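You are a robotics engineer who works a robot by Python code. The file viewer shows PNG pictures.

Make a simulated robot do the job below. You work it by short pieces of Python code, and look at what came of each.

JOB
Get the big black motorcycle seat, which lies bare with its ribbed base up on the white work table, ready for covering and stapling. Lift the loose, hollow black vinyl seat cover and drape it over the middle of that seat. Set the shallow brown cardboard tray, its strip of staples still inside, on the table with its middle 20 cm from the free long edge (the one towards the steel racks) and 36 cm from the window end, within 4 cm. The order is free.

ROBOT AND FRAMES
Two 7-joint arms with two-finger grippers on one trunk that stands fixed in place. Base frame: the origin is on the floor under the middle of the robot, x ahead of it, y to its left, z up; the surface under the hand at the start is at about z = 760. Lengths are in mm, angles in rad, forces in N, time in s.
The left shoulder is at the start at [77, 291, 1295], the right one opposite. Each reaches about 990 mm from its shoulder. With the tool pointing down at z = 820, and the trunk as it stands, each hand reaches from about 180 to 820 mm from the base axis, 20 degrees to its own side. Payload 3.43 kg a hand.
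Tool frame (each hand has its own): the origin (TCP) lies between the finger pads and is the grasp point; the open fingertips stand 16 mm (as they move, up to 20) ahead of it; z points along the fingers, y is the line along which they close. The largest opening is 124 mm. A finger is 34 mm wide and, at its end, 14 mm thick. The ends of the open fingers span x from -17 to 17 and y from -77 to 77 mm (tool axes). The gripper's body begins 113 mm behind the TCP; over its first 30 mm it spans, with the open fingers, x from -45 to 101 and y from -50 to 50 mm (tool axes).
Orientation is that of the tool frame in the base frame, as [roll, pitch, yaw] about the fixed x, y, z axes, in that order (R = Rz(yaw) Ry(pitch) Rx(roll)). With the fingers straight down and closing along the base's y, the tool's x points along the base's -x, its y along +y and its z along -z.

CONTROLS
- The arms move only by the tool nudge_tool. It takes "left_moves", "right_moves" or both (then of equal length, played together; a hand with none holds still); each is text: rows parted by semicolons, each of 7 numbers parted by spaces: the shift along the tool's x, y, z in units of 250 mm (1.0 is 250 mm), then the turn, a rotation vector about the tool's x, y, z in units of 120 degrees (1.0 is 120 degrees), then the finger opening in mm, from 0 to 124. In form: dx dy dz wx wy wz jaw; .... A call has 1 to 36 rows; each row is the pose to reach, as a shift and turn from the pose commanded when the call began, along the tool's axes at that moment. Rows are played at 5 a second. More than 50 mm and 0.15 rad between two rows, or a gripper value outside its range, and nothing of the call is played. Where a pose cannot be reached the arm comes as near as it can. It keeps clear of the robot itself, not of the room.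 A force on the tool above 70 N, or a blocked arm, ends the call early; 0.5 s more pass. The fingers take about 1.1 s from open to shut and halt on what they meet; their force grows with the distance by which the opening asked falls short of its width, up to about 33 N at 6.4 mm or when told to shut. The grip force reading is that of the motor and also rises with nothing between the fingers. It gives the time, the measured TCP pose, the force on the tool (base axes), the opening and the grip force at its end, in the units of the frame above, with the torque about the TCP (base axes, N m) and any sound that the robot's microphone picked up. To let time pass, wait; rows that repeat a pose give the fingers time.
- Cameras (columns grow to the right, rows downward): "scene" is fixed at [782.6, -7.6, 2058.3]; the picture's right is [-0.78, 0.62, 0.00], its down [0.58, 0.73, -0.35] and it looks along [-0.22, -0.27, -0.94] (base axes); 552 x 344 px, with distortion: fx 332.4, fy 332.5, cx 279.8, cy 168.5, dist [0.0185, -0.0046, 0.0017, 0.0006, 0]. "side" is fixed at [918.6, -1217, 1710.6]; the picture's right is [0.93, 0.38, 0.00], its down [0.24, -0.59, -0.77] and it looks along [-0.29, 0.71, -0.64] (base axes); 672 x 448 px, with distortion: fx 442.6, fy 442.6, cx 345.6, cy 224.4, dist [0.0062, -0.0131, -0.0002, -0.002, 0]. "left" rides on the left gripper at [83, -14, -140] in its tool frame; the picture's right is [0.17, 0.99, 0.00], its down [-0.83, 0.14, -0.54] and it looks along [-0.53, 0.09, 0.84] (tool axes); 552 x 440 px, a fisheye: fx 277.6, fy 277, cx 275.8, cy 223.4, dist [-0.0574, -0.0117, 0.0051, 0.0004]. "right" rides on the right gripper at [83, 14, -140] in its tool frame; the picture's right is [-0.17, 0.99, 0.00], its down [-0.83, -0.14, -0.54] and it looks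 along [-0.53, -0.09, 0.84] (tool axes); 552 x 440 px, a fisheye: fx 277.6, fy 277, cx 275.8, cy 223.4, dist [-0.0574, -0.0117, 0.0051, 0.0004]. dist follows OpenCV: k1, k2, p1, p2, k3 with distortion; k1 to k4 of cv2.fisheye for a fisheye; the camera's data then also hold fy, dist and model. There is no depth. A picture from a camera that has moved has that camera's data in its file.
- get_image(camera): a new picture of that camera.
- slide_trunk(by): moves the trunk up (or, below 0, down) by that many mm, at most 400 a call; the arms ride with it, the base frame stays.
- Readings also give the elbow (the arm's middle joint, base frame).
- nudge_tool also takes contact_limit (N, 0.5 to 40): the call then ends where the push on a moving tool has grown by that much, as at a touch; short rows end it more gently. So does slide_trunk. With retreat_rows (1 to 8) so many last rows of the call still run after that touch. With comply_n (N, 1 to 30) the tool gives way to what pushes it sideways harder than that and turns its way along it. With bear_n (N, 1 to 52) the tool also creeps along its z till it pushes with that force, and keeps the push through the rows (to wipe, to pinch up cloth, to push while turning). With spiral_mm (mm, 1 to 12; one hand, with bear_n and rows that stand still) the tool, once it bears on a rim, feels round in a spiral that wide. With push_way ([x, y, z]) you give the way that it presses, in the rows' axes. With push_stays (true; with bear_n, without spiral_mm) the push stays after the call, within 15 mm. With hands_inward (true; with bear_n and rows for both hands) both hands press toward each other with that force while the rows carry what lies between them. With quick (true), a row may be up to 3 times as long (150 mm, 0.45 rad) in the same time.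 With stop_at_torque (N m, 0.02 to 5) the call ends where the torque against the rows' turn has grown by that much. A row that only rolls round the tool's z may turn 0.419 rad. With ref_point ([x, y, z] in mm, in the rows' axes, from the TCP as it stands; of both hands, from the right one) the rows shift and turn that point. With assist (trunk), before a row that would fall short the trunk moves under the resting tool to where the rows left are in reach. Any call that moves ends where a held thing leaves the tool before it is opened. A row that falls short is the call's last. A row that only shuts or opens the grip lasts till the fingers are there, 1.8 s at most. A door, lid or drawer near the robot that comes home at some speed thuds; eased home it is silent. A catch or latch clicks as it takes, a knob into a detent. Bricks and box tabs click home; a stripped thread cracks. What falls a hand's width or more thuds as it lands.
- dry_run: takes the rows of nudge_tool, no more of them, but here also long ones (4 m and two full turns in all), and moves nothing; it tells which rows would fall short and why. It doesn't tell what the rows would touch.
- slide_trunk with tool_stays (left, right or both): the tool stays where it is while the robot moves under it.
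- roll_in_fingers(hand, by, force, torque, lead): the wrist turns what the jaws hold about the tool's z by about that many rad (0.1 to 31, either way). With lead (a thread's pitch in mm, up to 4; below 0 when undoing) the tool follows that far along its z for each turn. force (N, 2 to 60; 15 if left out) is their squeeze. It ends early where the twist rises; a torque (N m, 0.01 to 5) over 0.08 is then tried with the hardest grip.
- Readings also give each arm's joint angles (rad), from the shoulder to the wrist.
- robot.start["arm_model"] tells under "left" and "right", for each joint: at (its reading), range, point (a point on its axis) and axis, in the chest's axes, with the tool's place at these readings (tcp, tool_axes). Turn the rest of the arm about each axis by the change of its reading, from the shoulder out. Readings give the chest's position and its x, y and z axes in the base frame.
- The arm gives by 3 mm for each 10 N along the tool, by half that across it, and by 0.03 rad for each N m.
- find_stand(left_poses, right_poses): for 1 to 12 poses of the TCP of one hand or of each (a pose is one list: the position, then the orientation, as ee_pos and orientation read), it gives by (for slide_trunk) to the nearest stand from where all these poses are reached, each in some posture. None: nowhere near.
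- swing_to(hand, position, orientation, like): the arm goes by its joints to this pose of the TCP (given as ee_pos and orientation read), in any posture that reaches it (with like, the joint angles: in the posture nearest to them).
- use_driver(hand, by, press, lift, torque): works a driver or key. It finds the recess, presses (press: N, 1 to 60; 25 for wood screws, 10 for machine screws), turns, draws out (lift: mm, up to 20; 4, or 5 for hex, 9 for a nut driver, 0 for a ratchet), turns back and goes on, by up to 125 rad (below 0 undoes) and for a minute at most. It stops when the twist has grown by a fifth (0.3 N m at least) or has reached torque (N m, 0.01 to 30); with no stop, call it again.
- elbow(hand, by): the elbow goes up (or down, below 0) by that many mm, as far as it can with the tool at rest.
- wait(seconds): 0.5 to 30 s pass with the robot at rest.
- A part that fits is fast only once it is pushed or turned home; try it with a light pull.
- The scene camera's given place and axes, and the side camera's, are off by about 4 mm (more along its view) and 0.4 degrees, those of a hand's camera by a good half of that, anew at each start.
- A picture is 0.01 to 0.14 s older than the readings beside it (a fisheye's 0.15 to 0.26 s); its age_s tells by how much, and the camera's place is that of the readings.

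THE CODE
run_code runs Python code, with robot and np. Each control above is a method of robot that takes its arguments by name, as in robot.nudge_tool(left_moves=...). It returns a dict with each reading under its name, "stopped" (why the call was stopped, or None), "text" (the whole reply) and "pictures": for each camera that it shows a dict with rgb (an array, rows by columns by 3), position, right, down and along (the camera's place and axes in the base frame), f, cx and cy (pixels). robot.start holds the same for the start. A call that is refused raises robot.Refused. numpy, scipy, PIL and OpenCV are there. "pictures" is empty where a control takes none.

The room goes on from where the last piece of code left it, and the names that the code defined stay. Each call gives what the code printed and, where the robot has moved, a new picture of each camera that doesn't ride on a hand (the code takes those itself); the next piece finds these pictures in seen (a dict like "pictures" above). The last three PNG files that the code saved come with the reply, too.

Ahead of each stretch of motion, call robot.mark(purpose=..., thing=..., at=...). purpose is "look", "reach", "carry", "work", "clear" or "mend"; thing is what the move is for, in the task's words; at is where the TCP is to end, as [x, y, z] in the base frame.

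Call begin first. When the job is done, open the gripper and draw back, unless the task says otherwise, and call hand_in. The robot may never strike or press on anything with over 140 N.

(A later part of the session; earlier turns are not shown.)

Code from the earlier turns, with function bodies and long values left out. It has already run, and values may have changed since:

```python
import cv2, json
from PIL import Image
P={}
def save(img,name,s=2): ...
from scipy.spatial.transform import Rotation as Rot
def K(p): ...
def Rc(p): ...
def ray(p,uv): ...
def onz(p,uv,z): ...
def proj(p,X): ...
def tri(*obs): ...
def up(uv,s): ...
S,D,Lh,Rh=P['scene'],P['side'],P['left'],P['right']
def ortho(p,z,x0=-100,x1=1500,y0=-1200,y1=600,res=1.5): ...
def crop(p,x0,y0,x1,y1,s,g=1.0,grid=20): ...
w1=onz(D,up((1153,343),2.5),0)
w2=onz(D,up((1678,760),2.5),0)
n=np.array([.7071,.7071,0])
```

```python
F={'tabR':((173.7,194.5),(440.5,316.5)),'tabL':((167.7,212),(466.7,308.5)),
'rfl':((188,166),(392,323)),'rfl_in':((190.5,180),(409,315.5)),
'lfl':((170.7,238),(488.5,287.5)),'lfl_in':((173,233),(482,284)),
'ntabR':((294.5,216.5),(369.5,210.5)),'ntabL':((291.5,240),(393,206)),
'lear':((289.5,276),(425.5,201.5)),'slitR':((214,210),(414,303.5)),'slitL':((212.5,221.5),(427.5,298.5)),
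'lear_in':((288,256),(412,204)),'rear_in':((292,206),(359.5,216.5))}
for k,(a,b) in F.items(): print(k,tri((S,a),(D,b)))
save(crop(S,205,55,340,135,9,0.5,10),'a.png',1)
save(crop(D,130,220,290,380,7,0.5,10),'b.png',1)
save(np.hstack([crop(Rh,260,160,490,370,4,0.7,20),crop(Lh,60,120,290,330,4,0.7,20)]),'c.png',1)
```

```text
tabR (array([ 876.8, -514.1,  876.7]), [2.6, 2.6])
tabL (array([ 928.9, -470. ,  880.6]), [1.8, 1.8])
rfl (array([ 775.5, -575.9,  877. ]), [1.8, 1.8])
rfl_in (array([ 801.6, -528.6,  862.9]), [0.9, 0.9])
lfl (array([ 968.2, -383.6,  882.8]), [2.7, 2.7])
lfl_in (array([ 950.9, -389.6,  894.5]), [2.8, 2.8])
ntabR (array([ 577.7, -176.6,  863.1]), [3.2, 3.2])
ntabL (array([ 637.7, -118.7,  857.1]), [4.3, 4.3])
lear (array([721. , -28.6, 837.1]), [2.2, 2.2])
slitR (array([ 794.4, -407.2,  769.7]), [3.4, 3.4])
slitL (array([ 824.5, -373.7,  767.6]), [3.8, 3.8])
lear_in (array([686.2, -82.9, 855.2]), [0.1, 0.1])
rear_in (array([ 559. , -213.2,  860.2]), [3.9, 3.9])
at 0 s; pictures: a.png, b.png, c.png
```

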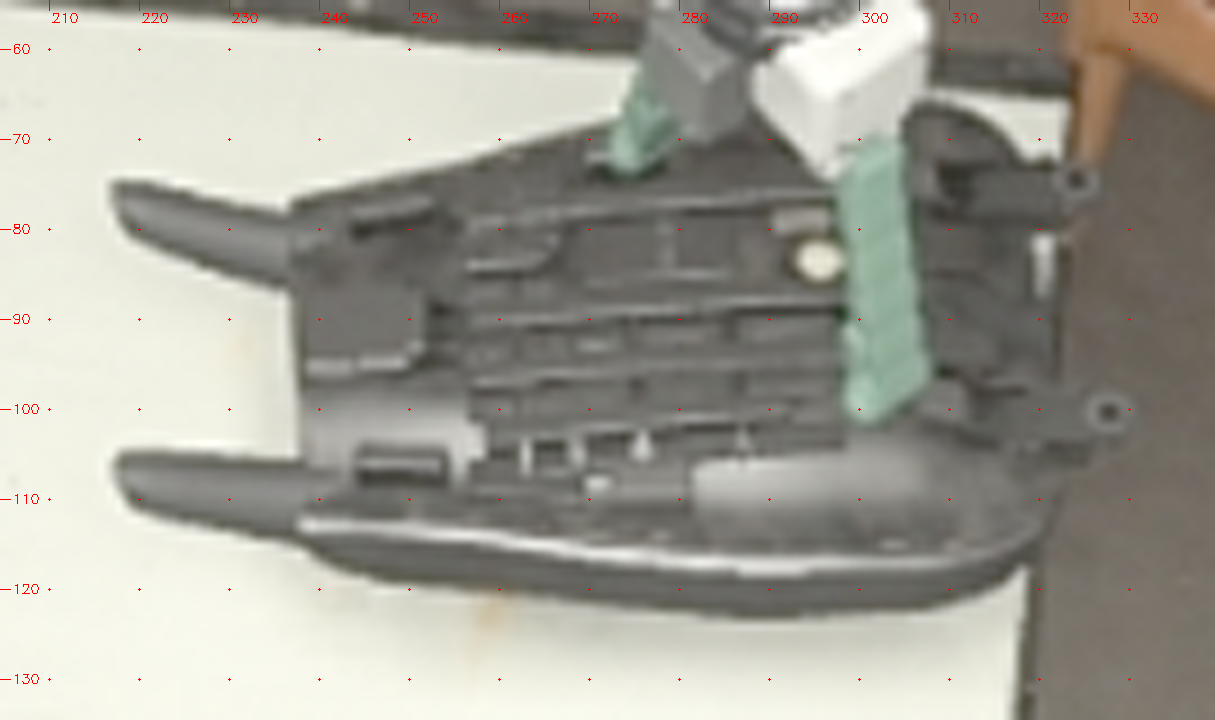

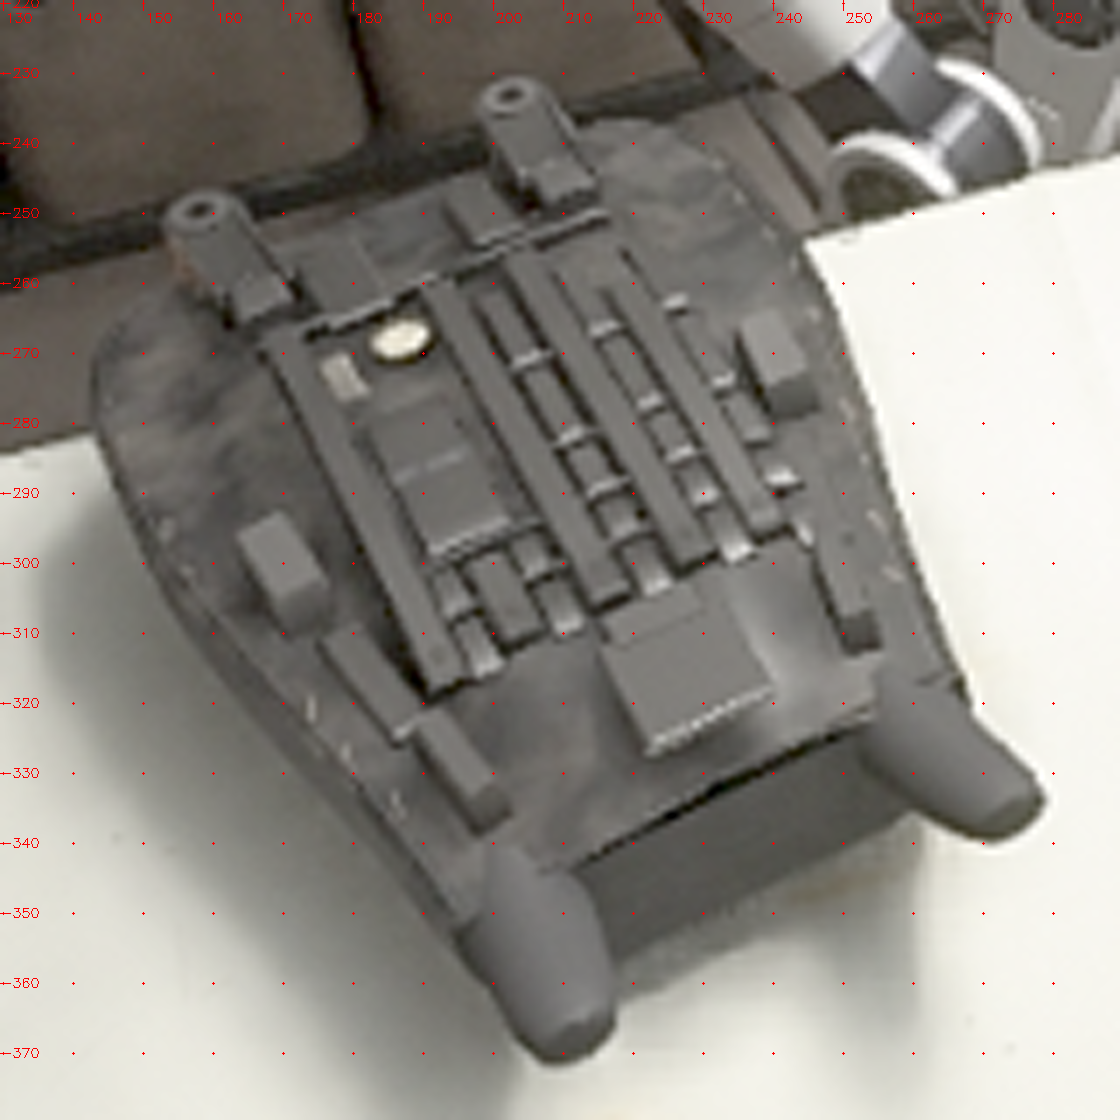

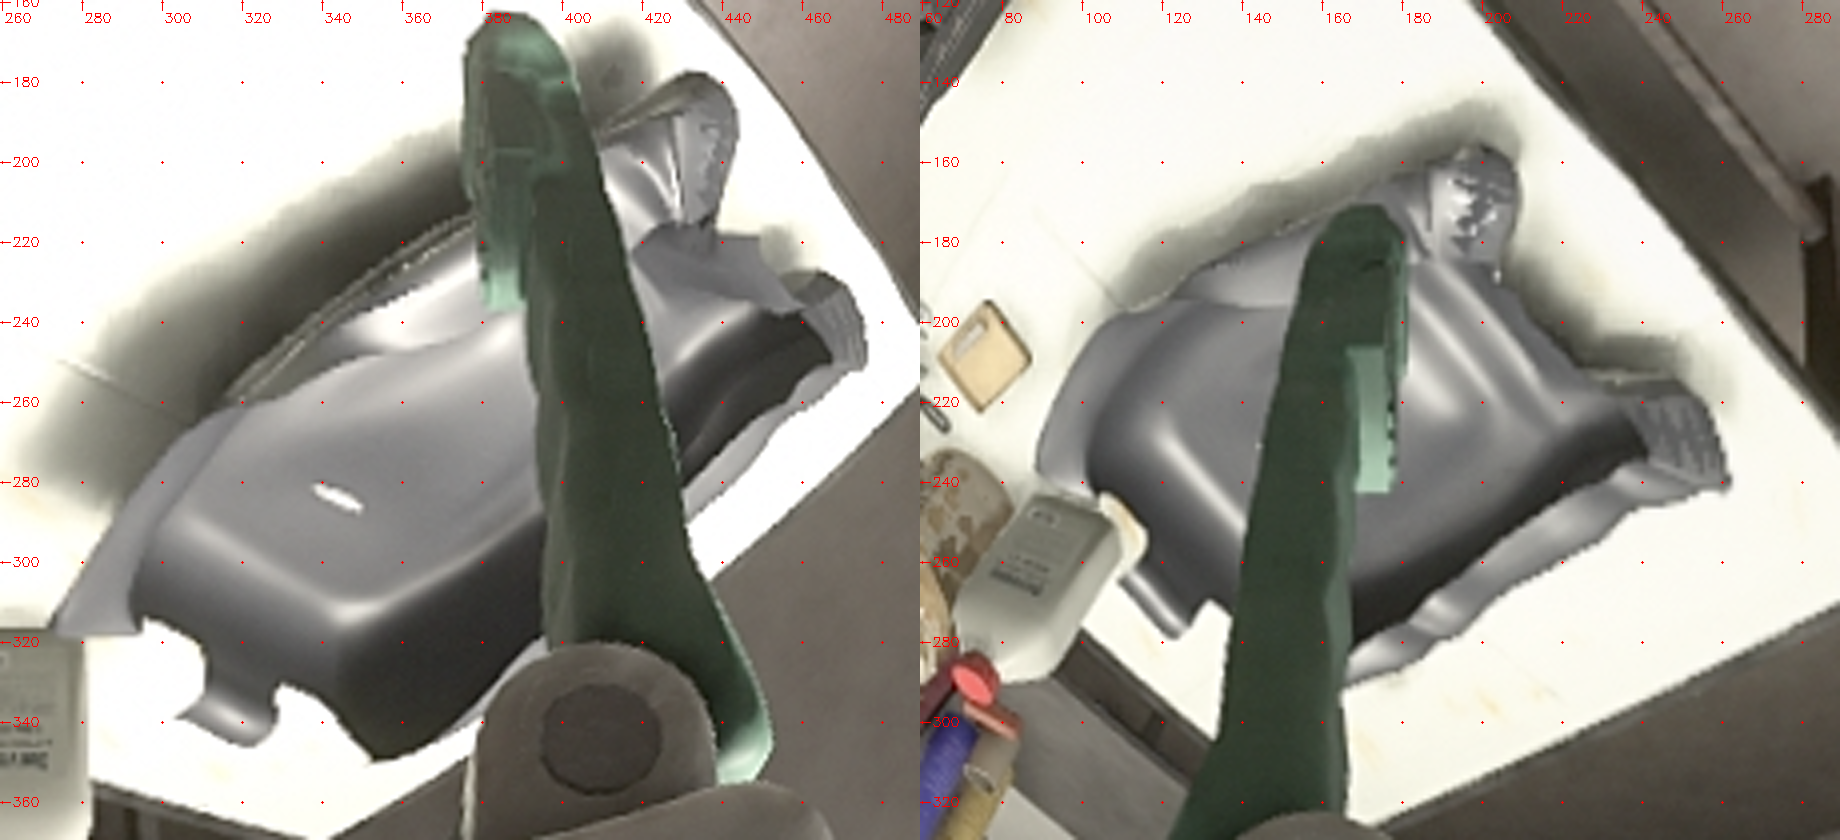

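```python
F={'eyeR':((324,74.5),(158,249.7)),'eyeL':((327.7,100.3),(202.2,233)),'dot':((295.5,83.5),(186.8,268.2)),
'hornR':((217.5,76),(211,367)),'hornL':((218,106.5),(276,334)),
'blockL':((238.5,95),(239.5,318)),'noseR':((237,77.5),(195,351)),'noseL':((238,113),(267,317))}
for k,(a,b) in F.items(): print(k,tri((S,a),(D,b)))
print('dot3',tri((S,(295.5,83.5)),(D,(186.8,268.2)),(Rh,up((1250-938,96),1.7)),(Lh,up((115,97),1.7))))
print('corner',tri((S,up((905,1004),3)),(D,up((1146,491),2.5)),(Lh,up((531,438),1.7))))
ims=[]
for p in (S,D,Lh,Rh):
    q=dict(p);q['rgb']=((p['rgb']/255.)**0.6*255).astype(np.uint8)
    ims.append(ortho(q,865,450,1050,-650,50,0.9))
save(np.vstack([np.hstack(ims[:2]),np.hstack(ims[2:])]),'a.png',1)
ims=[]
for p in (S,D,Lh,Rh):
    q=dict(p);q['rgb']=((p['rgb']/255.)**0.6*255).astype(np.uint8)
    ims.append(ortho(q,875,0,620,-950,-300,0.9))
save(np.vstack([np.hstack(ims[:2]),np.hstack(ims[2:])]),'b.png',1)
```

```text
eyeR (array([  92.6, -573. ,  866.9]), [1.8, 1.8])
eyeL (array([ 163.8, -467.5,  867.3]), [2.3, 2.3])
dot (array([ 220.7, -608.9,  876.3]), [2.1, 2.1])
hornR (array([ 458.9, -835.5,  885.7]), [1.2, 1.2])
hornL (array([ 543.1, -711.6,  887.6]), [0.6, 0.6])
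blockL (array([ 445. , -704.4,  888.2]), [1.2, 1.2])
noseR (array([ 386.7, -800.5,  854.4]), [3.6, 3.6])
noseL (array([ 486.6, -656. ,  854.9]), [2.2, 2.2])
dot3 (array([ 216.7, -605.1,  868.5]), [6.9, 4.0, 4.4, 6.9])
corner (array([805.2, 149.2, 761.8]), [4.7, 1.8, 3.5])
at 0 s; pictures: a.png, b.png
```

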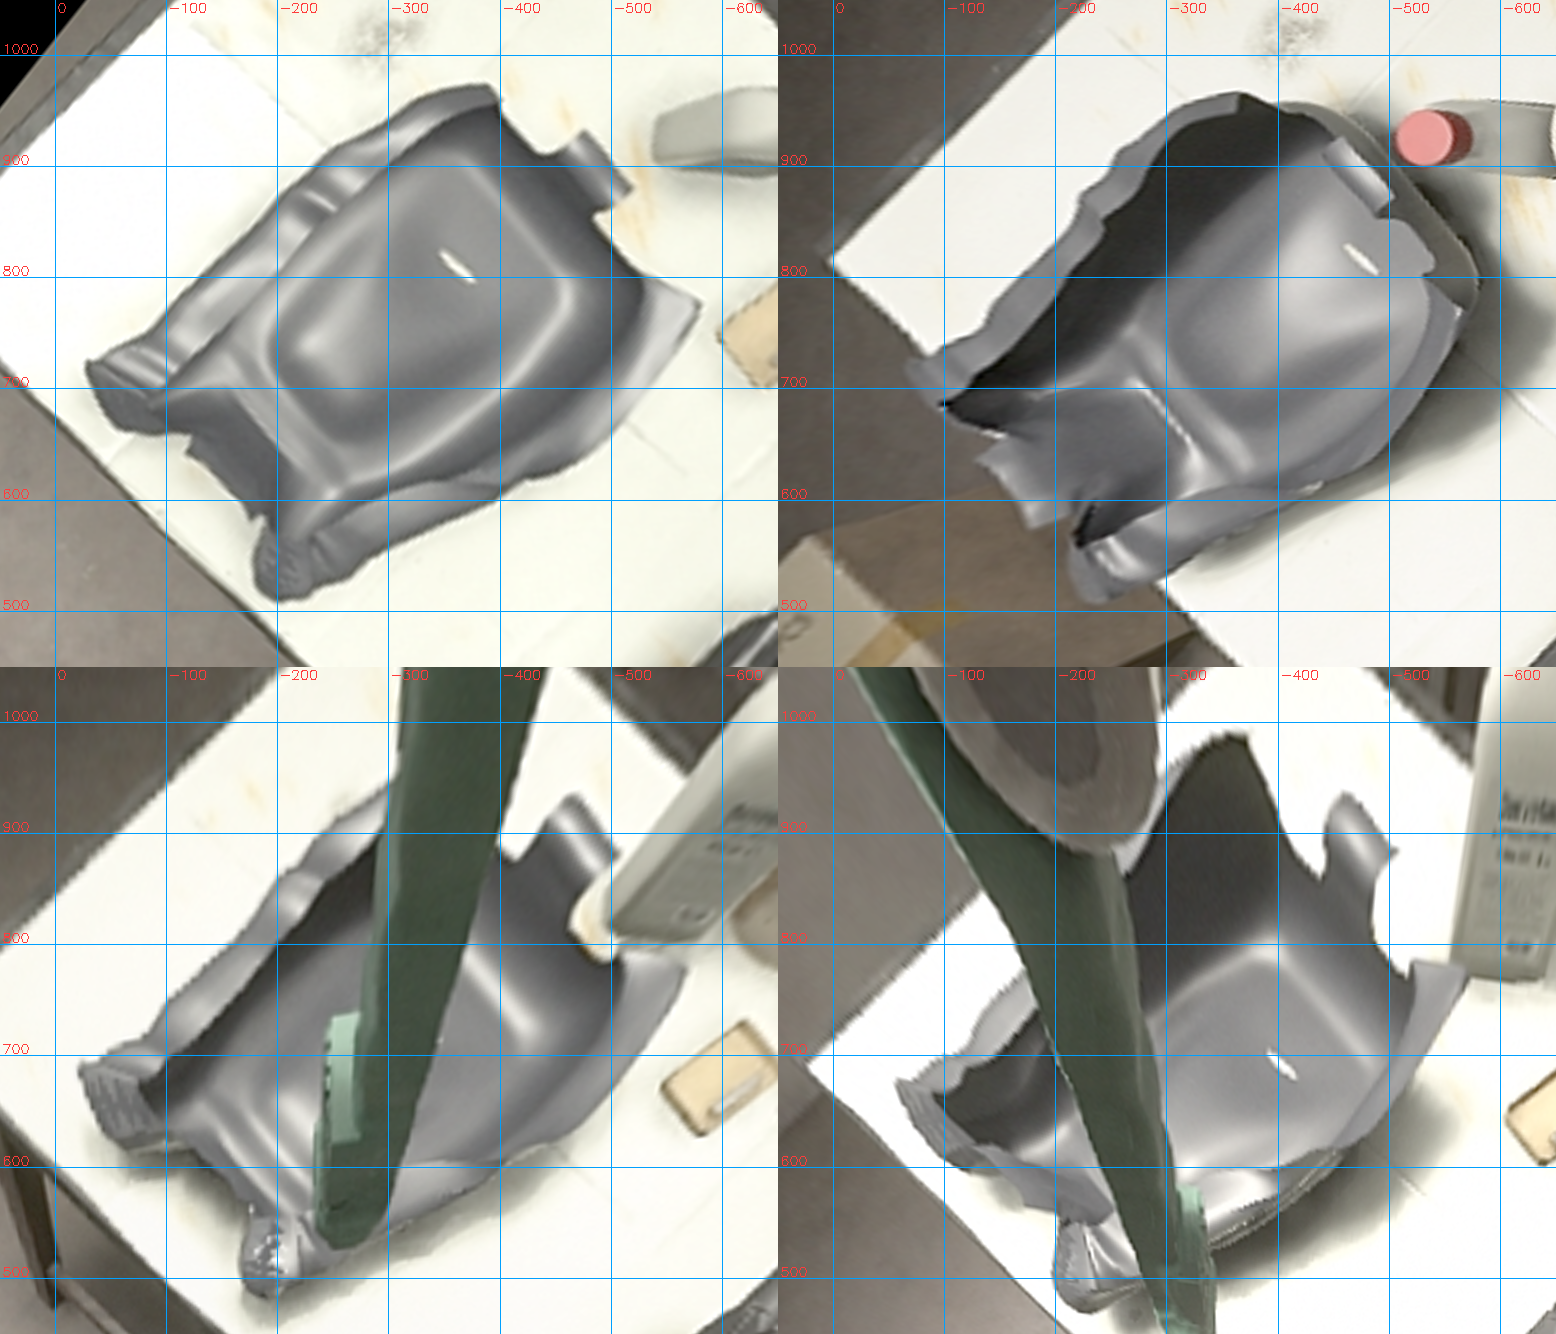

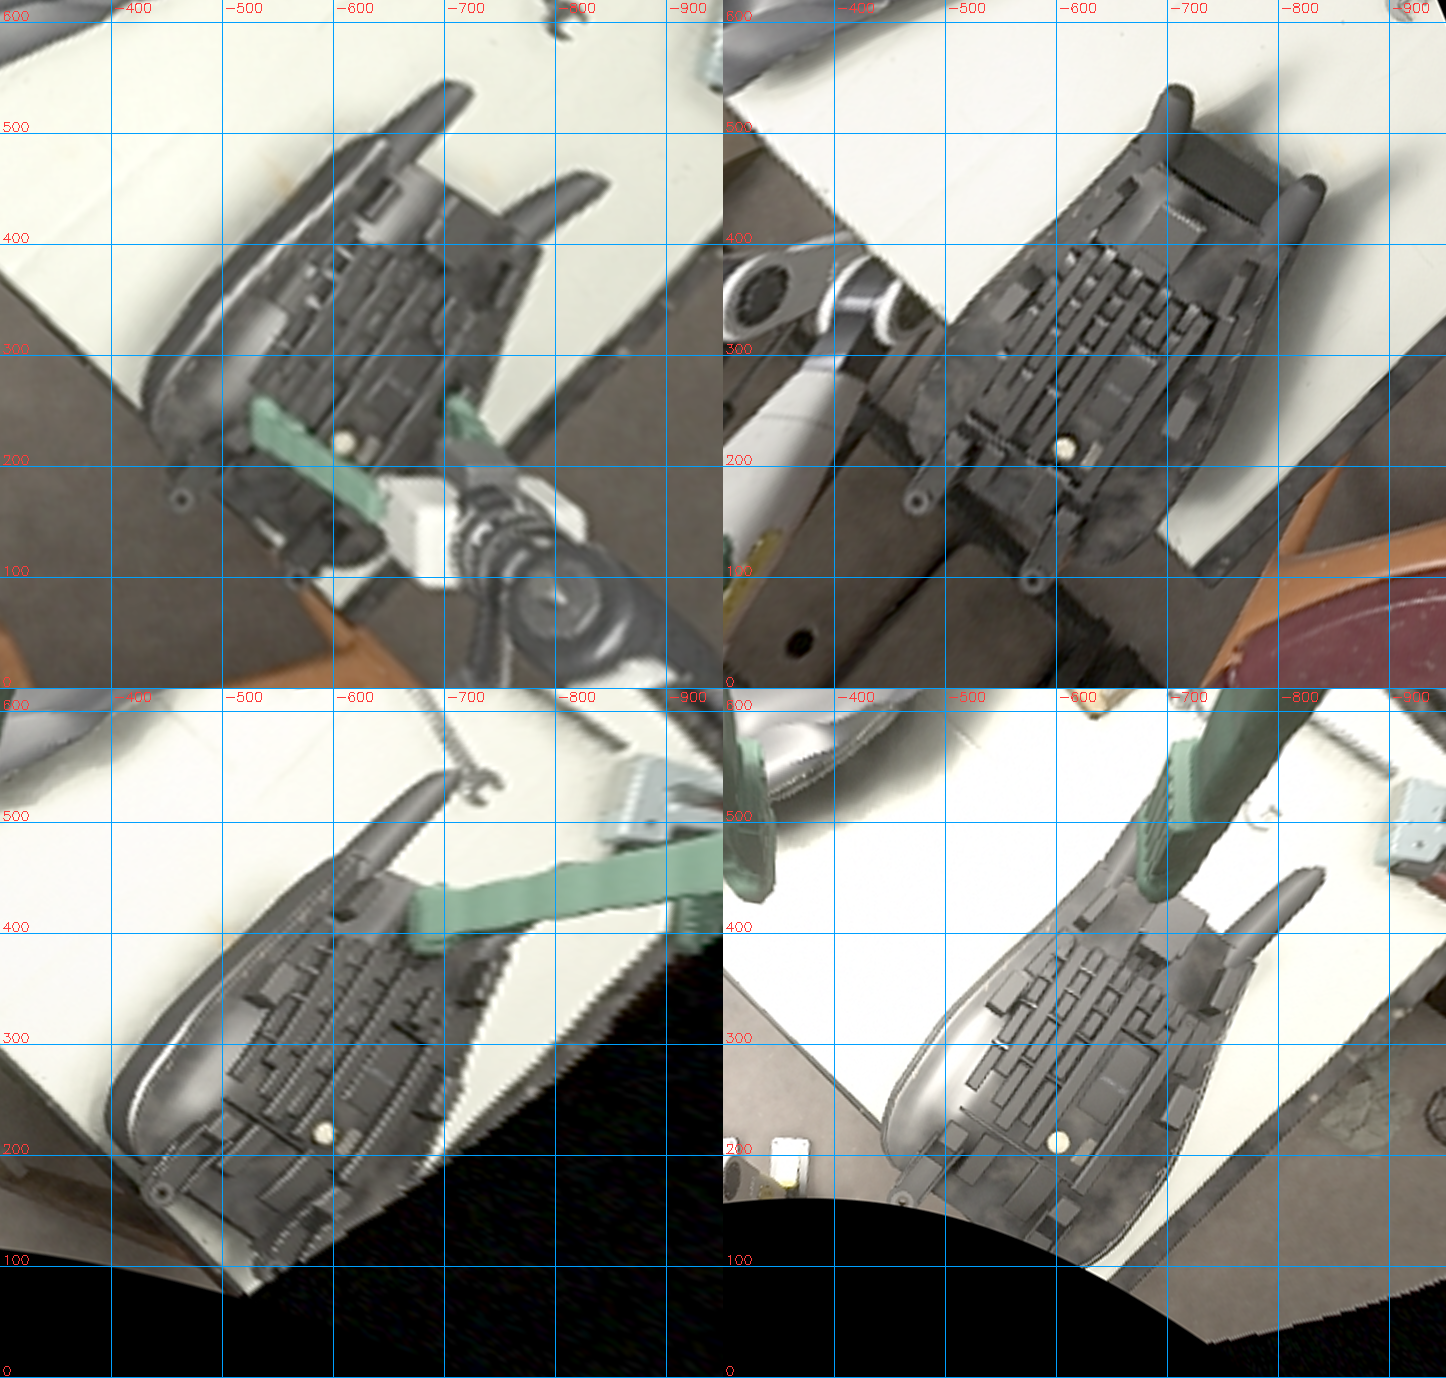

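```python
def Rtool(az,tilt=0,lean=0):
    # az: heading (deg) of tool -x ; tilt: fingers swing forward along heading; lean: fingers swing to the left of heading
    R0=np.array([[-1,0,0],[0,1,0],[0,0,-1.]])
    return Rot.from_euler('z',az,degrees=True).as_matrix()@Rot.from_euler('x',lean,degrees=True).as_matrix()@Rot.from_euler('y',-tilt,degrees=True).as_matrix()@R0
def pose(p,R): return [float(x) for x in p]+[float(x) for x in Rot.from_matrix(R).as_euler('xyz')]
print(Rtool(0,30)[:,2],Rtool(0,0,30)[:,2])
def fs(**k):
    try: return robot.find_stand(**k)['text']
    except Exception as e: return 'ERR '+str(e)
for t in (0,30,45,60):
    print('L wall',t,fs(left_poses=[pose([850,-235,850],Rtool(-47,t))]))
    print('L seat',t,fs(left_poses=[pose([385,-525,980],Rtool(-40,t))]))
for t in (0,20):
    print('R wall',t,fs(right_poses=[pose([641,-423,830],Rtool(-60,t))]))
    print('R seat',t,fs(right_poses=[pose([220,-765,950],Rtool(-45,t))]))
    print('R tray',t,fs(right_poses=[pose([748,-705,780],Rtool(-55,t))]))
    print('R traygoal',t,fs(right_poses=[pose([711,-224,780],Rtool(-45,t))]))
    print('R lwall',t,fs(right_poses=[pose([857,-237,850],Rtool(-47,t))]))
```

```text
[ 0.5        0.        -0.8660254] [ 0.         0.5       -0.8660254]
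L wall 0 by: None
L seat 0 by: None
L wall 30 by: None
L seat 30 by: None
L wall 45 by: None
L seat 45 by: None
L wall 60 by: None
L seat 60 by: None
R wall 0 by: -100.0
R seat 0 by: 0.0
R tray 0 by: None
R traygoal 0 by: -300.0
R lwall 0 by: None
R wall 20 by: 0.0
R seat 20 by: 0.0
R tray 20 by: -400.0
R traygoal 20 by: -200.0
R lwall 20 by: -200.0
at 0 s; pictures: scene, side
```

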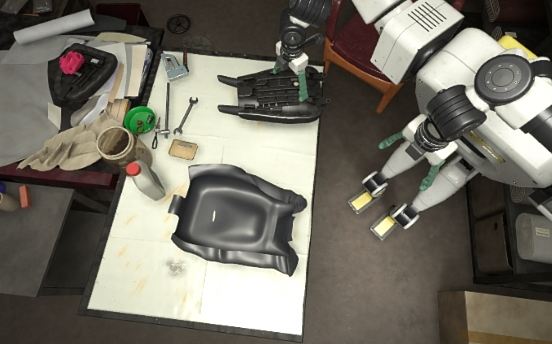

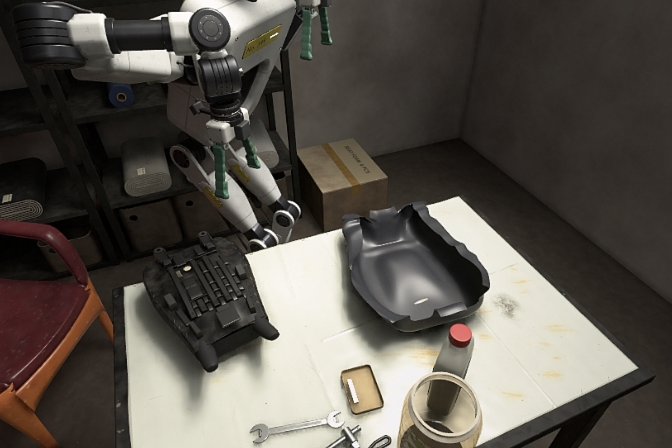

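```python
from scipy.interpolate import CubicSpline, PchipInterpolator
from scipy.spatial.transform import RotationSpline
st=robot.start
cur={'p':np.array(st['right_ee_pos'],float),'R':Rot.from_euler('xyz',st['right_orientation']).as_matrix(),'j':124.}
def path(wps,step=35,rstep=0.10,start=None,ease=True,nmin=2):
    c=start or cur
    ps=[c['p']]+[np.array(w[0],float) for w in wps];Rs=[c['R']]+[w[1] for w in wps];js=[c['j']]+[w[2] for w in wps]
    s=[0]
    for i in range(1,len(ps)):
        s.append(s[-1]+max(np.linalg.norm(ps[i]-ps[i-1])/step,Rot.from_matrix(Rs[i-1].T@Rs[i]).magnitude()/rstep,0.3))
    s=np.array(s);L=s[-1]
    fp=PchipInterpolator(s,np.array(ps));fr=PchipInterpolator(s,np.array([Rot.from_matrix(Rs[0].T@R).as_rotvec() for R in Rs]))
    n=max(nmin,int(np.ceil(L))+(2 if ease else 0))
    v=np.ones(n)
    if ease and n>=4: v[0]=v[-1]=1/3;v[1]=v[-2]=2/3
    t=np.cumsum(v)/v.sum()*L;t[-1]=L
    return [(fp(x),Rs[0]@Rot.from_rotvec(fr(x)).as_matrix(),float(np.interp(x,s,js))) for x in t]
def rows(pl,c=None):
    c=c or cur;out=[]
    for p,R,j in pl:
        d=c['R'].T@(p-c['p'])/250;w=Rot.from_matrix(c['R'].T@R).as_rotvec()/np.radians(120)
        out.append(' '.join('%.5f'%x for x in [*d,*w])+' %.1f'%j)
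    return '; '.join(out)
def dry(pl): print(len(pl),robot.dry_run(right_moves=rows(pl))['text'])
def play(pl,**k):
    global last
    r=robot.nudge_tool(right_moves=rows(pl),**k);last=r
    mp=np.array(r['right_ee_pos'],float);mR=Rot.from_euler('xyz',r['right_orientation']).as_matrix()
    if r['stopped'] or np.linalg.norm(mp-pl[-1][0])>8: cur.update(p=mp,R=mR,j=pl[-1][2]);print('!! resync')
    else: cur.update(p=pl[-1][0],R=pl[-1][1],j=pl[-1][2])
    print(r['text']);print('err',(mp-pl[-1][0]).round(1),Rot.from_matrix(mR.T@pl[-1][1]).magnitude().round(3))
    return r
def pic(c): return robot.get_image(camera=c)['pictures'][c]
for z in (780,795): print(z,onz(S,[(225,188.5),(240,191.5),(255,195)],z).round())
for z in (845,860): print(z,onz(S,[(225,175),(240,178),(255,185)],z).round(),onz(S,[(225,163.5),(240,168),(246,172.5),(255,175)],z).round())
Rg=Rtool(-65,12,15)
g=np.array([628,-438,832.])
pre=g-Rg[:,2]*105
pl=path([((500,-475,1060),Rtool(-38,7,9),100),(pre,Rg,84)])
print(pre);dry(pl)
for lean in (15,40,60):
  for p_,az in (((600,-450,1100),-62),((450,-600,1250),-55),((300,-700,1150),-52),((180,-775,960),-52)):
    print(lean,p_,fs(right_poses=[pose(p_,Rtool(az,12,lean))]))
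```

```text
780 [[ 713. -449.  780.]
 [ 674. -401.  780.]
 [ 635. -352.  780.]]
795 [[ 714. -444.  795.]
 [ 675. -397.  795.]
 [ 637. -348.  795.]]
845 [[ 686. -471.  845.]
 [ 647. -425.  845.]
 [ 619. -366.  845.]] [[ 658. -510.  845.]
 [ 623. -458.  845.]
 [ 616. -429.  845.]
 [ 595. -399.  845.]]
860 [[ 687. -465.  860.]
 [ 649. -420.  860.]
 [ 621. -362.  860.]] [[ 660. -504.  860.]
 [ 625. -453.  860.]
 [ 618. -423.  860.]
 [ 597. -394.  860.]]
[ 594.68233636 -429.44873899  931.20589309]
15 right hand would fall short: row 9, 10, 11, 12, 13, 14, 15 (row 9: joint 7 at its end (1 is at the shoulder); short by 17.0 mm and 0.07 rad; another posture of the arm reaches the last pose; with assist the robot looks for a place from which the rows are in reach)
15 (600, -450, 1100) by: 0.0
15 (450, -600, 1250) by: 0.0
15 (300, -700, 1150) by: 0.0
15 (180, -775, 960) by: 0.0
40 (600, -450, 1100) by: 0.0
40 (450, -600, 1250) by: 0.0
40 (300, -700, 1150) by: 0.0
40 (180, -775, 960) by: 0.0
60 (600, -450, 1100) by: 0.0
60 (450, -600, 1250) by: 0.0
60 (300, -700, 1150) by: 0.0
60 (180, -775, 960) by: -100.0
at 0 s; pictures: scene, side
```

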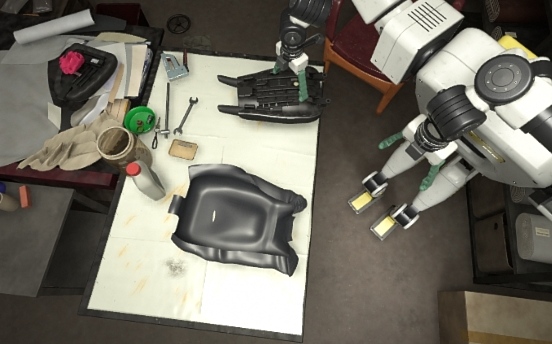

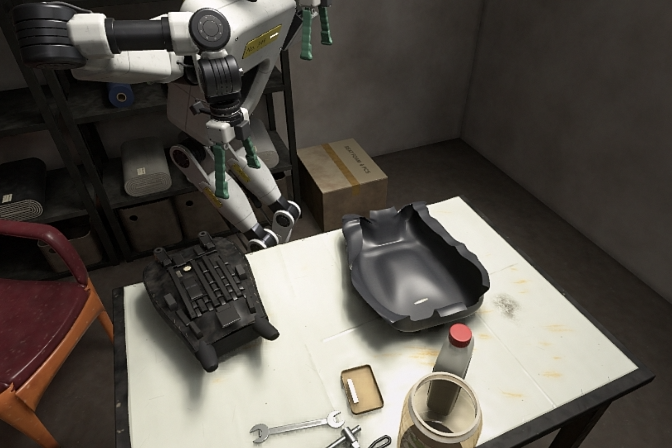

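```python
from scipy.optimize import least_squares
am=st['arm_model']['right'];q0=np.array(am['at']);rng=np.array(am['range']);pts=np.array(am['point']);axs=np.array(am['axis'])
chest={'p':np.array(st['chest position']),'R':np.array(st['chest axes']).T}
TA=np.array(am['tool_axes'])
def fk(q,full=False):
    R=np.eye(3);t=np.zeros(3);J=[]
    for i in range(7):
        J.append(R@pts[i]+t)
        Ri=Rot.from_rotvec(axs[i]/np.linalg.norm(axs[i])*(q[i]-q0[i])).as_matrix()
        t=R@(pts[i]-Ri@pts[i])+t;R=R@Ri
    p=chest['R']@(R@np.array(am['tcp'])+t)+chest['p'];Rt=chest['R']@R@TA.T
    if full: return p,Rt,np.array(J)@chest['R'].T+chest['p']
    return p,Rt
print(fk(q0,True))
def ik(p,R,qs,w=0.0):
    def f(q):
        a,b=fk(q);return np.r_[(a-p)/200,Rot.from_matrix(R.T@b).as_rotvec(),0.003*(q-qs)]
    r=least_squares(f,np.clip(qs,rng[:,0]+.03,rng[:,1]-.03),bounds=(rng[:,0]+.02,rng[:,1]-.02),max_nfev=60)
    return r.x,np.linalg.norm(r.fun[:6])
FL=np.diag([-1,-1,1.])
def track(seq,q):
    for n,p,R in seq:
        q,e=ik(np.array(p,float),R,q);print('  ',n,q.round(2),round(e,3),'elb',fk(q,True)[2][3].round())
    return q
for flip in (0,1):
    M=FL if flip else np.eye(3)
    for tilt in (12,30):
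        print('flip',flip,'tilt',tilt)
        qs=q0.copy();qs[6]=0 if flip else 2.9
        track([('pre',pre,Rtool(-65,tilt,15)@M),('g',g,Rtool(-65,tilt,15)@M),('lift',(600,-450,1100),Rtool(-62,tilt,35)@M),('hi',(400,-620,1200),Rtool(-55,tilt,35)@M),('end',(180,-775,960),Rtool(-52,tilt,25)@M),('tray',(748,-705,775),Rtool(-51,45)@M),('traygoal',(711,-224,775),Rtool(-30,45)@M)],qs)
```

```text
(array([ 347.45986, -490.2    , 1124.94683]), array([[-9.9998206e-01,  2.2357000e-04,  8.8700000e-05],
       [ 2.0000000e-04,  1.0000000e+00,  0.0000000e+00],
       [-8.8700000e-05, -3.6400000e-06, -9.9998206e-01]]), array([[  76.94   , -217.1    , 1294.166  ],
       [  76.94   , -292.     , 1294.166  ],
       [  76.31681, -397.5    , 1341.04884],
       [ 105.99302, -640.5    , 1457.83686],
       [ 320.18553, -466.     , 1441.37904],
       [ 347.46757, -490.2    , 1369.9102 ],
       [ 347.46641, -490.2    , 1314.89742]]))
flip 0 tilt 12
   pre [-1.13  2.    1.43  1.73 -1.06 -0.12  2.98] 0.373 elb [ 267. -628. 1282.]
   g [-1.13  2.12  1.11  1.59 -0.72 -0.16  2.98] 0.329 elb [ 303. -604. 1271.]
   lift [-1.13  1.72  1.77  1.96 -1.03 -0.06  2.98] 0.301 elb [ 166. -668. 1297.]
   hi [-1.09  1.23  2.16  2.05 -1.45  0.32  2.86] 0.0 elb [ -27. -663. 1312.]
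   end [-1.08  0.84  1.44  1.69 -1.11  0.33  1.96] 0.0 elb [-157. -599. 1288.]
   tray [-1.13  2.46  0.48  0.99 -0.38 -0.24  2.98] 0.23 elb [ 383. -523. 1253.]
   traygoal [-1.13  2.55  0.89  1.7  -0.45 -0.71  2.85] 0.515 elb [ 408. -487. 1260.]
flip 0 tilt 30
   pre [-1.13  1.92  1.08  2.12 -0.48 -0.92  2.98] 0.431 elb [ 233. -644. 1272.]
   g [-1.13  2.11  0.87  1.87 -0.32 -0.78  2.98] 0.391 elb [ 294. -610. 1264.]
   lift [-1.13  1.65  1.45  2.31 -0.55 -0.81  2.98] 0.353 elb [ 138. -673. 1288.]
   hi [-0.77  1.16  1.95  2.31 -1.45  0.01  2.98] 0.051 elb [ -47. -657. 1265.]
   end [-0.7   0.57  1.44  1.9  -1.14 -0.01  1.87] 0.0 elb [-206. -525. 1173.]
   tray [ 1.18  0.59 -0.5   0.71 -0.09 -0.8   1.2 ] 0.0 elb [ 310. -495. 1063.]
   traygoal [ 1.16  0.34 -1.17  1.36  0.19 -1.37  1.38] 0.0 elb [ 321. -392. 1012.]
flip 1 tilt 12
   pre [-0.56  2.36  0.54  1.9  -0.75 -0.16  0.58] 0.0 elb [ 337. -551. 1414.]
   g [-0.83  2.45  0.55  1.66 -0.57 -0.18  0.51] 0.0 elb [ 380. -525. 1346.]
   lift [-0.18  1.93  0.67  2.1  -0.9  -0.16  0.37] 0.0 elb [ 192. -645. 1401.]
   hi [ 1.12  2.37 -0.83  2.11 -0.48  0.51 -0.1 ] 0.0 elb [ -61. -577. 1515.]
   end [ 1.21  2.24 -1.76  1.77 -0.13  0.53 -0.77] 0.0 elb [ -69. -614. 1449.]
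   tray [ 1.56  0.69 -1.58  0.62 -0.49 -0.51 -0.89] 0.0 elb [ 356. -513. 1145.]
   traygoal [ 1.43  0.34 -1.41  1.29 -0.78 -1.27 -0.68] 0.0 elb [ 383. -392. 1081.]
flip 1 tilt 30
   pre [-0.67  2.55  0.61  1.98 -1.02 -0.47  0.92] 0.0 elb [ 388. -493. 1405.]
   g [-0.96  2.55  0.7   1.7  -0.9  -0.55  0.73] 0.0 elb [ 407. -491. 1313.]
   lift [-0.37  2.09  0.84  2.24 -1.14 -0.56  0.74] 0.0 elb [ 250. -614. 1417.]
   hi [ 1.19  2.43 -0.87  2.35 -0.45  0.05 -0.01] 0.0 elb [ -89. -561. 1517.]
   end [ 1.47  2.37 -1.96  1.96 -0.02  0.19 -0.89] 0.0 elb [-143. -582. 1423.]
   tray [ 1.62  0.67 -1.76  0.61 -0.52 -0.45 -0.74] 0.0 elb [ 365. -508. 1154.]
   traygoal [ 1.56  0.3  -1.6   1.25 -0.96 -1.15 -0.37] 0.0 elb [ 409. -376. 1115.]
at 0 s; pictures: none, as the robot has not moved
```

```python
rs=np.random.default_rng(0)
def sols(p,R,n=30,fam=None):
    out=[]
    for i in range(n):
        qs=rs.uniform(rng[:,0],rng[:,1])
        if fam: qs[:4]=[rs.uniform(-1.1,0.8),rs.uniform(1.8,2.5),rs.uniform(-1,1.5),1.2]
        q,e=ik(np.array(p,float),R,qs)
        if e<0.004: out.append(q)
    return out
def show(n,p,R,fam=None,N=14):
    o=sols(p,R,N,fam);print(n,len(o))
    o.sort(key=lambda q:(q[1]>1.57,fk(q,True)[2][3][2]))
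    for q in o[::max(1,len(o)//4)]: J=fk(q,True)[2];print('    ',q.round(2),J[3].round(),J[4].round())
import time;t0=time.time()
for fl,M in (('n',np.eye(3)),('f',FL)):
    show('tray45 '+fl,(748,-705,775),Rtool(-51,45)@M,1,8)
    show('tray35 '+fl,(748,-705,775),Rtool(-51,35)@M,1,8)
    show('goal '+fl,(711,-224,775),Rtool(15,40)@M,1,8)
show('g n',g,Rtool(-65,12,15))
print(time.time()-t0)
```

```text
tray45 n 4
     [ 1.14  0.49 -0.22  0.7   0.11 -0.8   0.81] [ 311. -466. 1042.] [ 564. -544.  960.]
     [ 1.14  0.5  -0.25  0.71  0.09 -0.8   0.86] [ 311. -470. 1044.] [ 563. -547.  961.]
     [ 1.15  0.52 -0.31  0.71  0.05 -0.81  0.94] [ 310. -476. 1047.] [ 563. -550.  963.]
     [ 1.27  0.66 -0.78  0.69 -0.25 -0.76  1.53] [ 318. -511. 1087.] [ 569. -572.  988.]
tray35 n 2
     [ 1.31  0.35  0.22  0.49  0.31 -0.8   0.21] [ 362. -432. 1075.] [ 601. -543.  989.]
     [ 1.29  0.52 -0.25  0.53 -0.17 -0.85  0.96] [ 342. -478. 1083.] [ 584. -581.  999.]
goal n 1
     [ 0.74 -0.12  0.11  1.49 -0.22 -1.07 -0.15] [ 205. -251.  932.] [ 481. -274.  947.]
tray45 f 3
     [ 1.14  0.45 -0.13  0.7   0.18 -0.79 -2.46] [ 315. -455. 1037.] [ 566. -538.  957.]
     [ 1.27  0.66 -0.78  0.69 -0.25 -0.76 -1.61] [ 318. -511. 1087.] [ 569. -572.  988.]
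     [ 1.46  0.1   1.26  0.62  0.49 -0.2   2.25] [ 397. -362. 1090.] [ 609. -514.  997.]
tray35 f 0
goal f 1
     [ 0.74 -0.12  0.11  1.49 -0.22 -1.08  2.98] [ 205. -250.  932.] [ 481. -274.  947.]
g n 10
     [ 0.8   0.08  0.24  1.68  0.03 -1.68  0.88] [ 227. -332.  941.] [ 481. -398. 1029.]
     [ 0.81  0.15  0.07  1.66  0.57 -1.69  0.51] [ 232. -350.  945.] [ 494. -371. 1030.]
     [ 0.9   0.24 -0.15  1.56  1.25 -1.75  0.02] [ 258. -379.  964.] [ 524. -348. 1034.]
     [ 0.93  0.28 -0.22  1.51  1.45 -1.79 -0.11] [ 268. -390.  973.] [ 535. -345. 1034.]
     [-0.85  2.43  0.58  1.66 -0.59 -0.18 -2.65] [ 378. -529. 1342.] [ 536. -421. 1142.]
2.697465658187866
at 0 s; pictures: none, as the robot has not moved
```

```python
seq=[((430,-480,1090),Rtool(57),100),(pre,Rtool(-65,12,15)@FL,84),(g,Rtool(-65,12,15)@FL,84),((600,-450,1100),Rtool(-62,12,35)@FL,0),((400,-620,1150),Rtool(-55,12,35)@FL,0),((180,-775,960),Rtool(-52,12,25)@FL,0),((170,-785,1090),Rtool(-52,12,25)@FL,80),((450,-760,1120),Rtool(-52,25,10)@FL,80),((700,-680,920),Rtool(-51,40)@FL,100),((748,-705,775),Rtool(-51,40)@FL,100),((730,-600,860),Rtool(-45,40)@FL,100),((711,-224,775),Rtool(-10,40)@FL,100)]
dry([(np.array(a,float),b,c) for a,b,c in seq])
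for fl,M in (('n',np.eye(3)),('f',FL)):
  for q3 in (-0.5,-1.0,-1.5,-2,-2.4):
    qs=np.array([1.0-q3*0.35,0.8,q3,1.8,-0.8,-0.6,2.5 if fl=='n' else -0.3])
    q,e=ik(pre,Rg@M,qs)
    if e<0.005:
        tr=[fk(q0+(q-q0)*t,True) for t in np.linspace(0,1,7)]
        print(fl,q.round(2),tr[-1][2][3].round(),[tuple(x[0].round().astype(int).tolist()) for x in tr])
    else: print(fl,q3,'no',q.round(2),e)
```

```text
12 right hand would fall short: row 8, 10, 12 (row 8: joint 1, 5 at its end (1 is at the shoulder); short by 60.0 mm and 0.087 rad; another posture of the arm reaches the last pose; with assist the robot looks for a place from which the rows are in reach)
n -0.5 no [ 1.14  0.98 -0.51  1.78 -1.45 -0.55  2.98] 0.25400989760363735
n -1.0 no [ 1.14  0.98 -0.51  1.78 -1.45 -0.55  2.98] 0.2540098976259431
n -1.5 no [ 1.14  0.98 -0.51  1.78 -1.45 -0.55  2.98] 0.25400989867969964
n -2 no [ 1.14  0.98 -0.51  1.78 -1.45 -0.55  2.98] 0.25400990350868485
n -2.4 no [ 1.14  0.98 -0.51  1.78 -1.45 -0.55  2.98] 0.25400990608024915
f [ 1.73  1.01 -1.28  1.82 -1.45 -0.44  0.33] [ 299. -601. 1230.] [(347, -490, 1125), (374, -518, 1089), (405, -527, 1043), (443, -515, 996), (489, -488, 956), (539, -456, 933), (595, -429, 931)]
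f [ 1.73  1.01 -1.28  1.82 -1.45 -0.44  0.33] [ 299. -601. 1230.] [(347, -490, 1125), (374, -518, 1089), (405, -527, 1043), (443, -515, 996), (489, -488, 956), (539, -456, 933), (595, -429, 931)]
f [ 1.82  1.02 -1.42  1.83 -1.39 -0.41  0.35] [ 301. -603. 1247.] [(347, -490, 1125), (372, -517, 1088), (403, -523, 1040), (442, -508, 992), (488, -479, 953), (539, -448, 931), (595, -429, 931)]
f [ 2.08  1.01 -1.78  1.86 -1.22 -0.33  0.4 ] [ 307. -602. 1294.] [(347, -490, 1125), (369, -511, 1083), (401, -507, 1031), (442, -481, 981), (489, -446, 944), (539, -423, 924), (595, -429, 931)]
f [ 2.28  0.97 -2.08  1.87 -1.08 -0.27  0.45] [ 315. -593. 1333.] [(347, -490, 1125), (367, -505, 1077), (401, -488, 1021), (443, -450, 971), (489, -409, 935), (538, -395, 917), (595, -429, 931)]
at 0 s; pictures: scene, side
```

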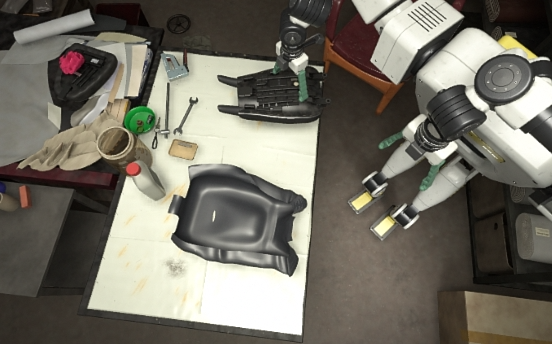

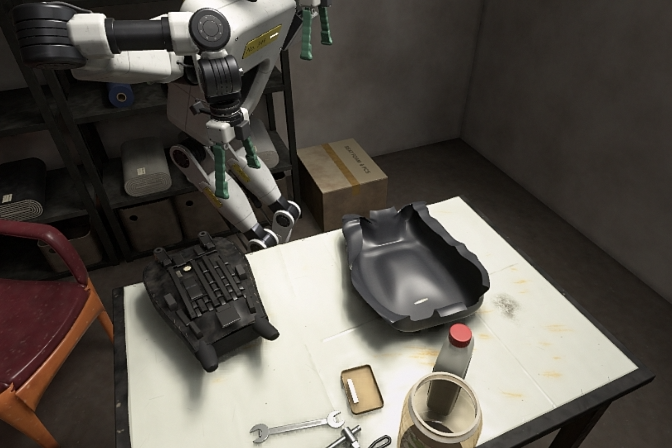

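```python
Rg=Rtool(-65,12,18)@FL
pre=g-Rg[:,2]*140
ql,e=ik(pre,Rg,np.array([2.08,1.01,-1.78,1.86,-1.22,-0.33,0.4]));print(pre,ql.round(2),e)
low=1e9
for t in np.linspace(0,1,11):
    p_,R_=fk(q0+(ql-q0)*t);low=min(low,min((p_+R_@[sx*17,sy*77,20])[2] for sx in(-1,1) for sy in(-1,1)))
print('lowest tip',low)
track([('g',g,Rg),('lift',(600,-450,1100),Rtool(-62,12,35)@FL),('hi',(400,-620,1200),Rtool(-55,12,35)@FL),('end',(180,-775,960),Rtool(-52,12,25)@FL)],ql)
if low>915 and e<0.005:
    robot.mark(purpose='reach',thing='black vinyl seat cover',at=[float(x) for x in g])
    ps=pose(pre,Rg)
    r=robot.swing_to(hand='right',position=ps[:3],orientation=ps[3:],like=[float(x) for x in ql]);print(r['text'])
    cur.update(p=pre,R=Rg)
    H1=pic('right');save(crop(H1,0,0,552,440,2.5,0.7,20),'a.png',1)
```

```text
[ 577.34636141 -429.50345597  962.23831094] [ 2.13  1.09 -1.76  1.98 -1.25 -0.34  0.45] 1.8368434279416133e-06
lowest tip 910.5991494287808
   g [ 1.9   0.95 -1.85  1.65 -0.9  -0.39  0.21] 0.0 elb [ 320. -588. 1247.]
   lift [ 2.27  1.32 -1.59  2.08 -1.19 -0.23  0.3 ] 0.0 elb [ 202. -656. 1322.]
   hi [ 2.05  1.91 -0.98  2.05 -1.45  0.32 -0.29] 0.0 elb [ -27. -663. 1312.]
   end [ 2.06  2.31 -1.7   1.69 -1.11  0.33 -1.18] 0.0 elb [-157. -599. 1288.]
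at 0 s; pictures: none, as the robot has not moved
```

```python
robot.mark(purpose='reach',thing='black vinyl seat cover',at=[float(x) for x in g])
ps=pose(pre,Rg)
r=robot.swing_to(hand='right',position=ps[:3],orientation=ps[3:],like=[float(x) for x in ql]);print(r['text'])
cur.update(p=pre,R=Rg)
H1=pic('right');save(crop(H1,0,0,552,440,2.5,0.7,20),'a.png',1)
```

```text
time: 5.6
left_ee_pos: [351.7, -41.2, 1296.1]
left_orientation: [-3.141, 0.0, 3.141]
left_ft_force: [0.1, -0.4, 0.2]
left_torque: [0.04, 0.02, 0.01]
left_gripper_width: 124.0
left_grasp_force: 0.0
left_joint angles: [2.964, -0.017, -1.532, 1.731, -1.382, 0.897, -2.854]
left_elbow: [310.9, 252.5, 1596.3]
right_ee_pos: [578.7, -429.6, 961.9]
right_orientation: [-2.821, -0.196, -1.205]
right_ft_force: [-0.5, -0.2, 0.0]
right_torque: [-0.02, 0.03, 0.02]
right_gripper_width: 123.8
right_grasp_force: 0.0
right_joint angles: [2.157, 1.089, -1.798, 1.979, -1.234, -0.33, 0.452]
right_elbow: [281.5, -619.2, 1308.5]
trunk travel left (down, up): [-450.0, 140.0]
chest position: [59.6, -0.9, 1302.9]
chest axes: [[0.8864, 0.0, -0.4628], [0.0, 1.0, -0.0001], [0.4628, 0.0001, 0.8864]]
at 6 s; pictures: scene, side, a.png
```

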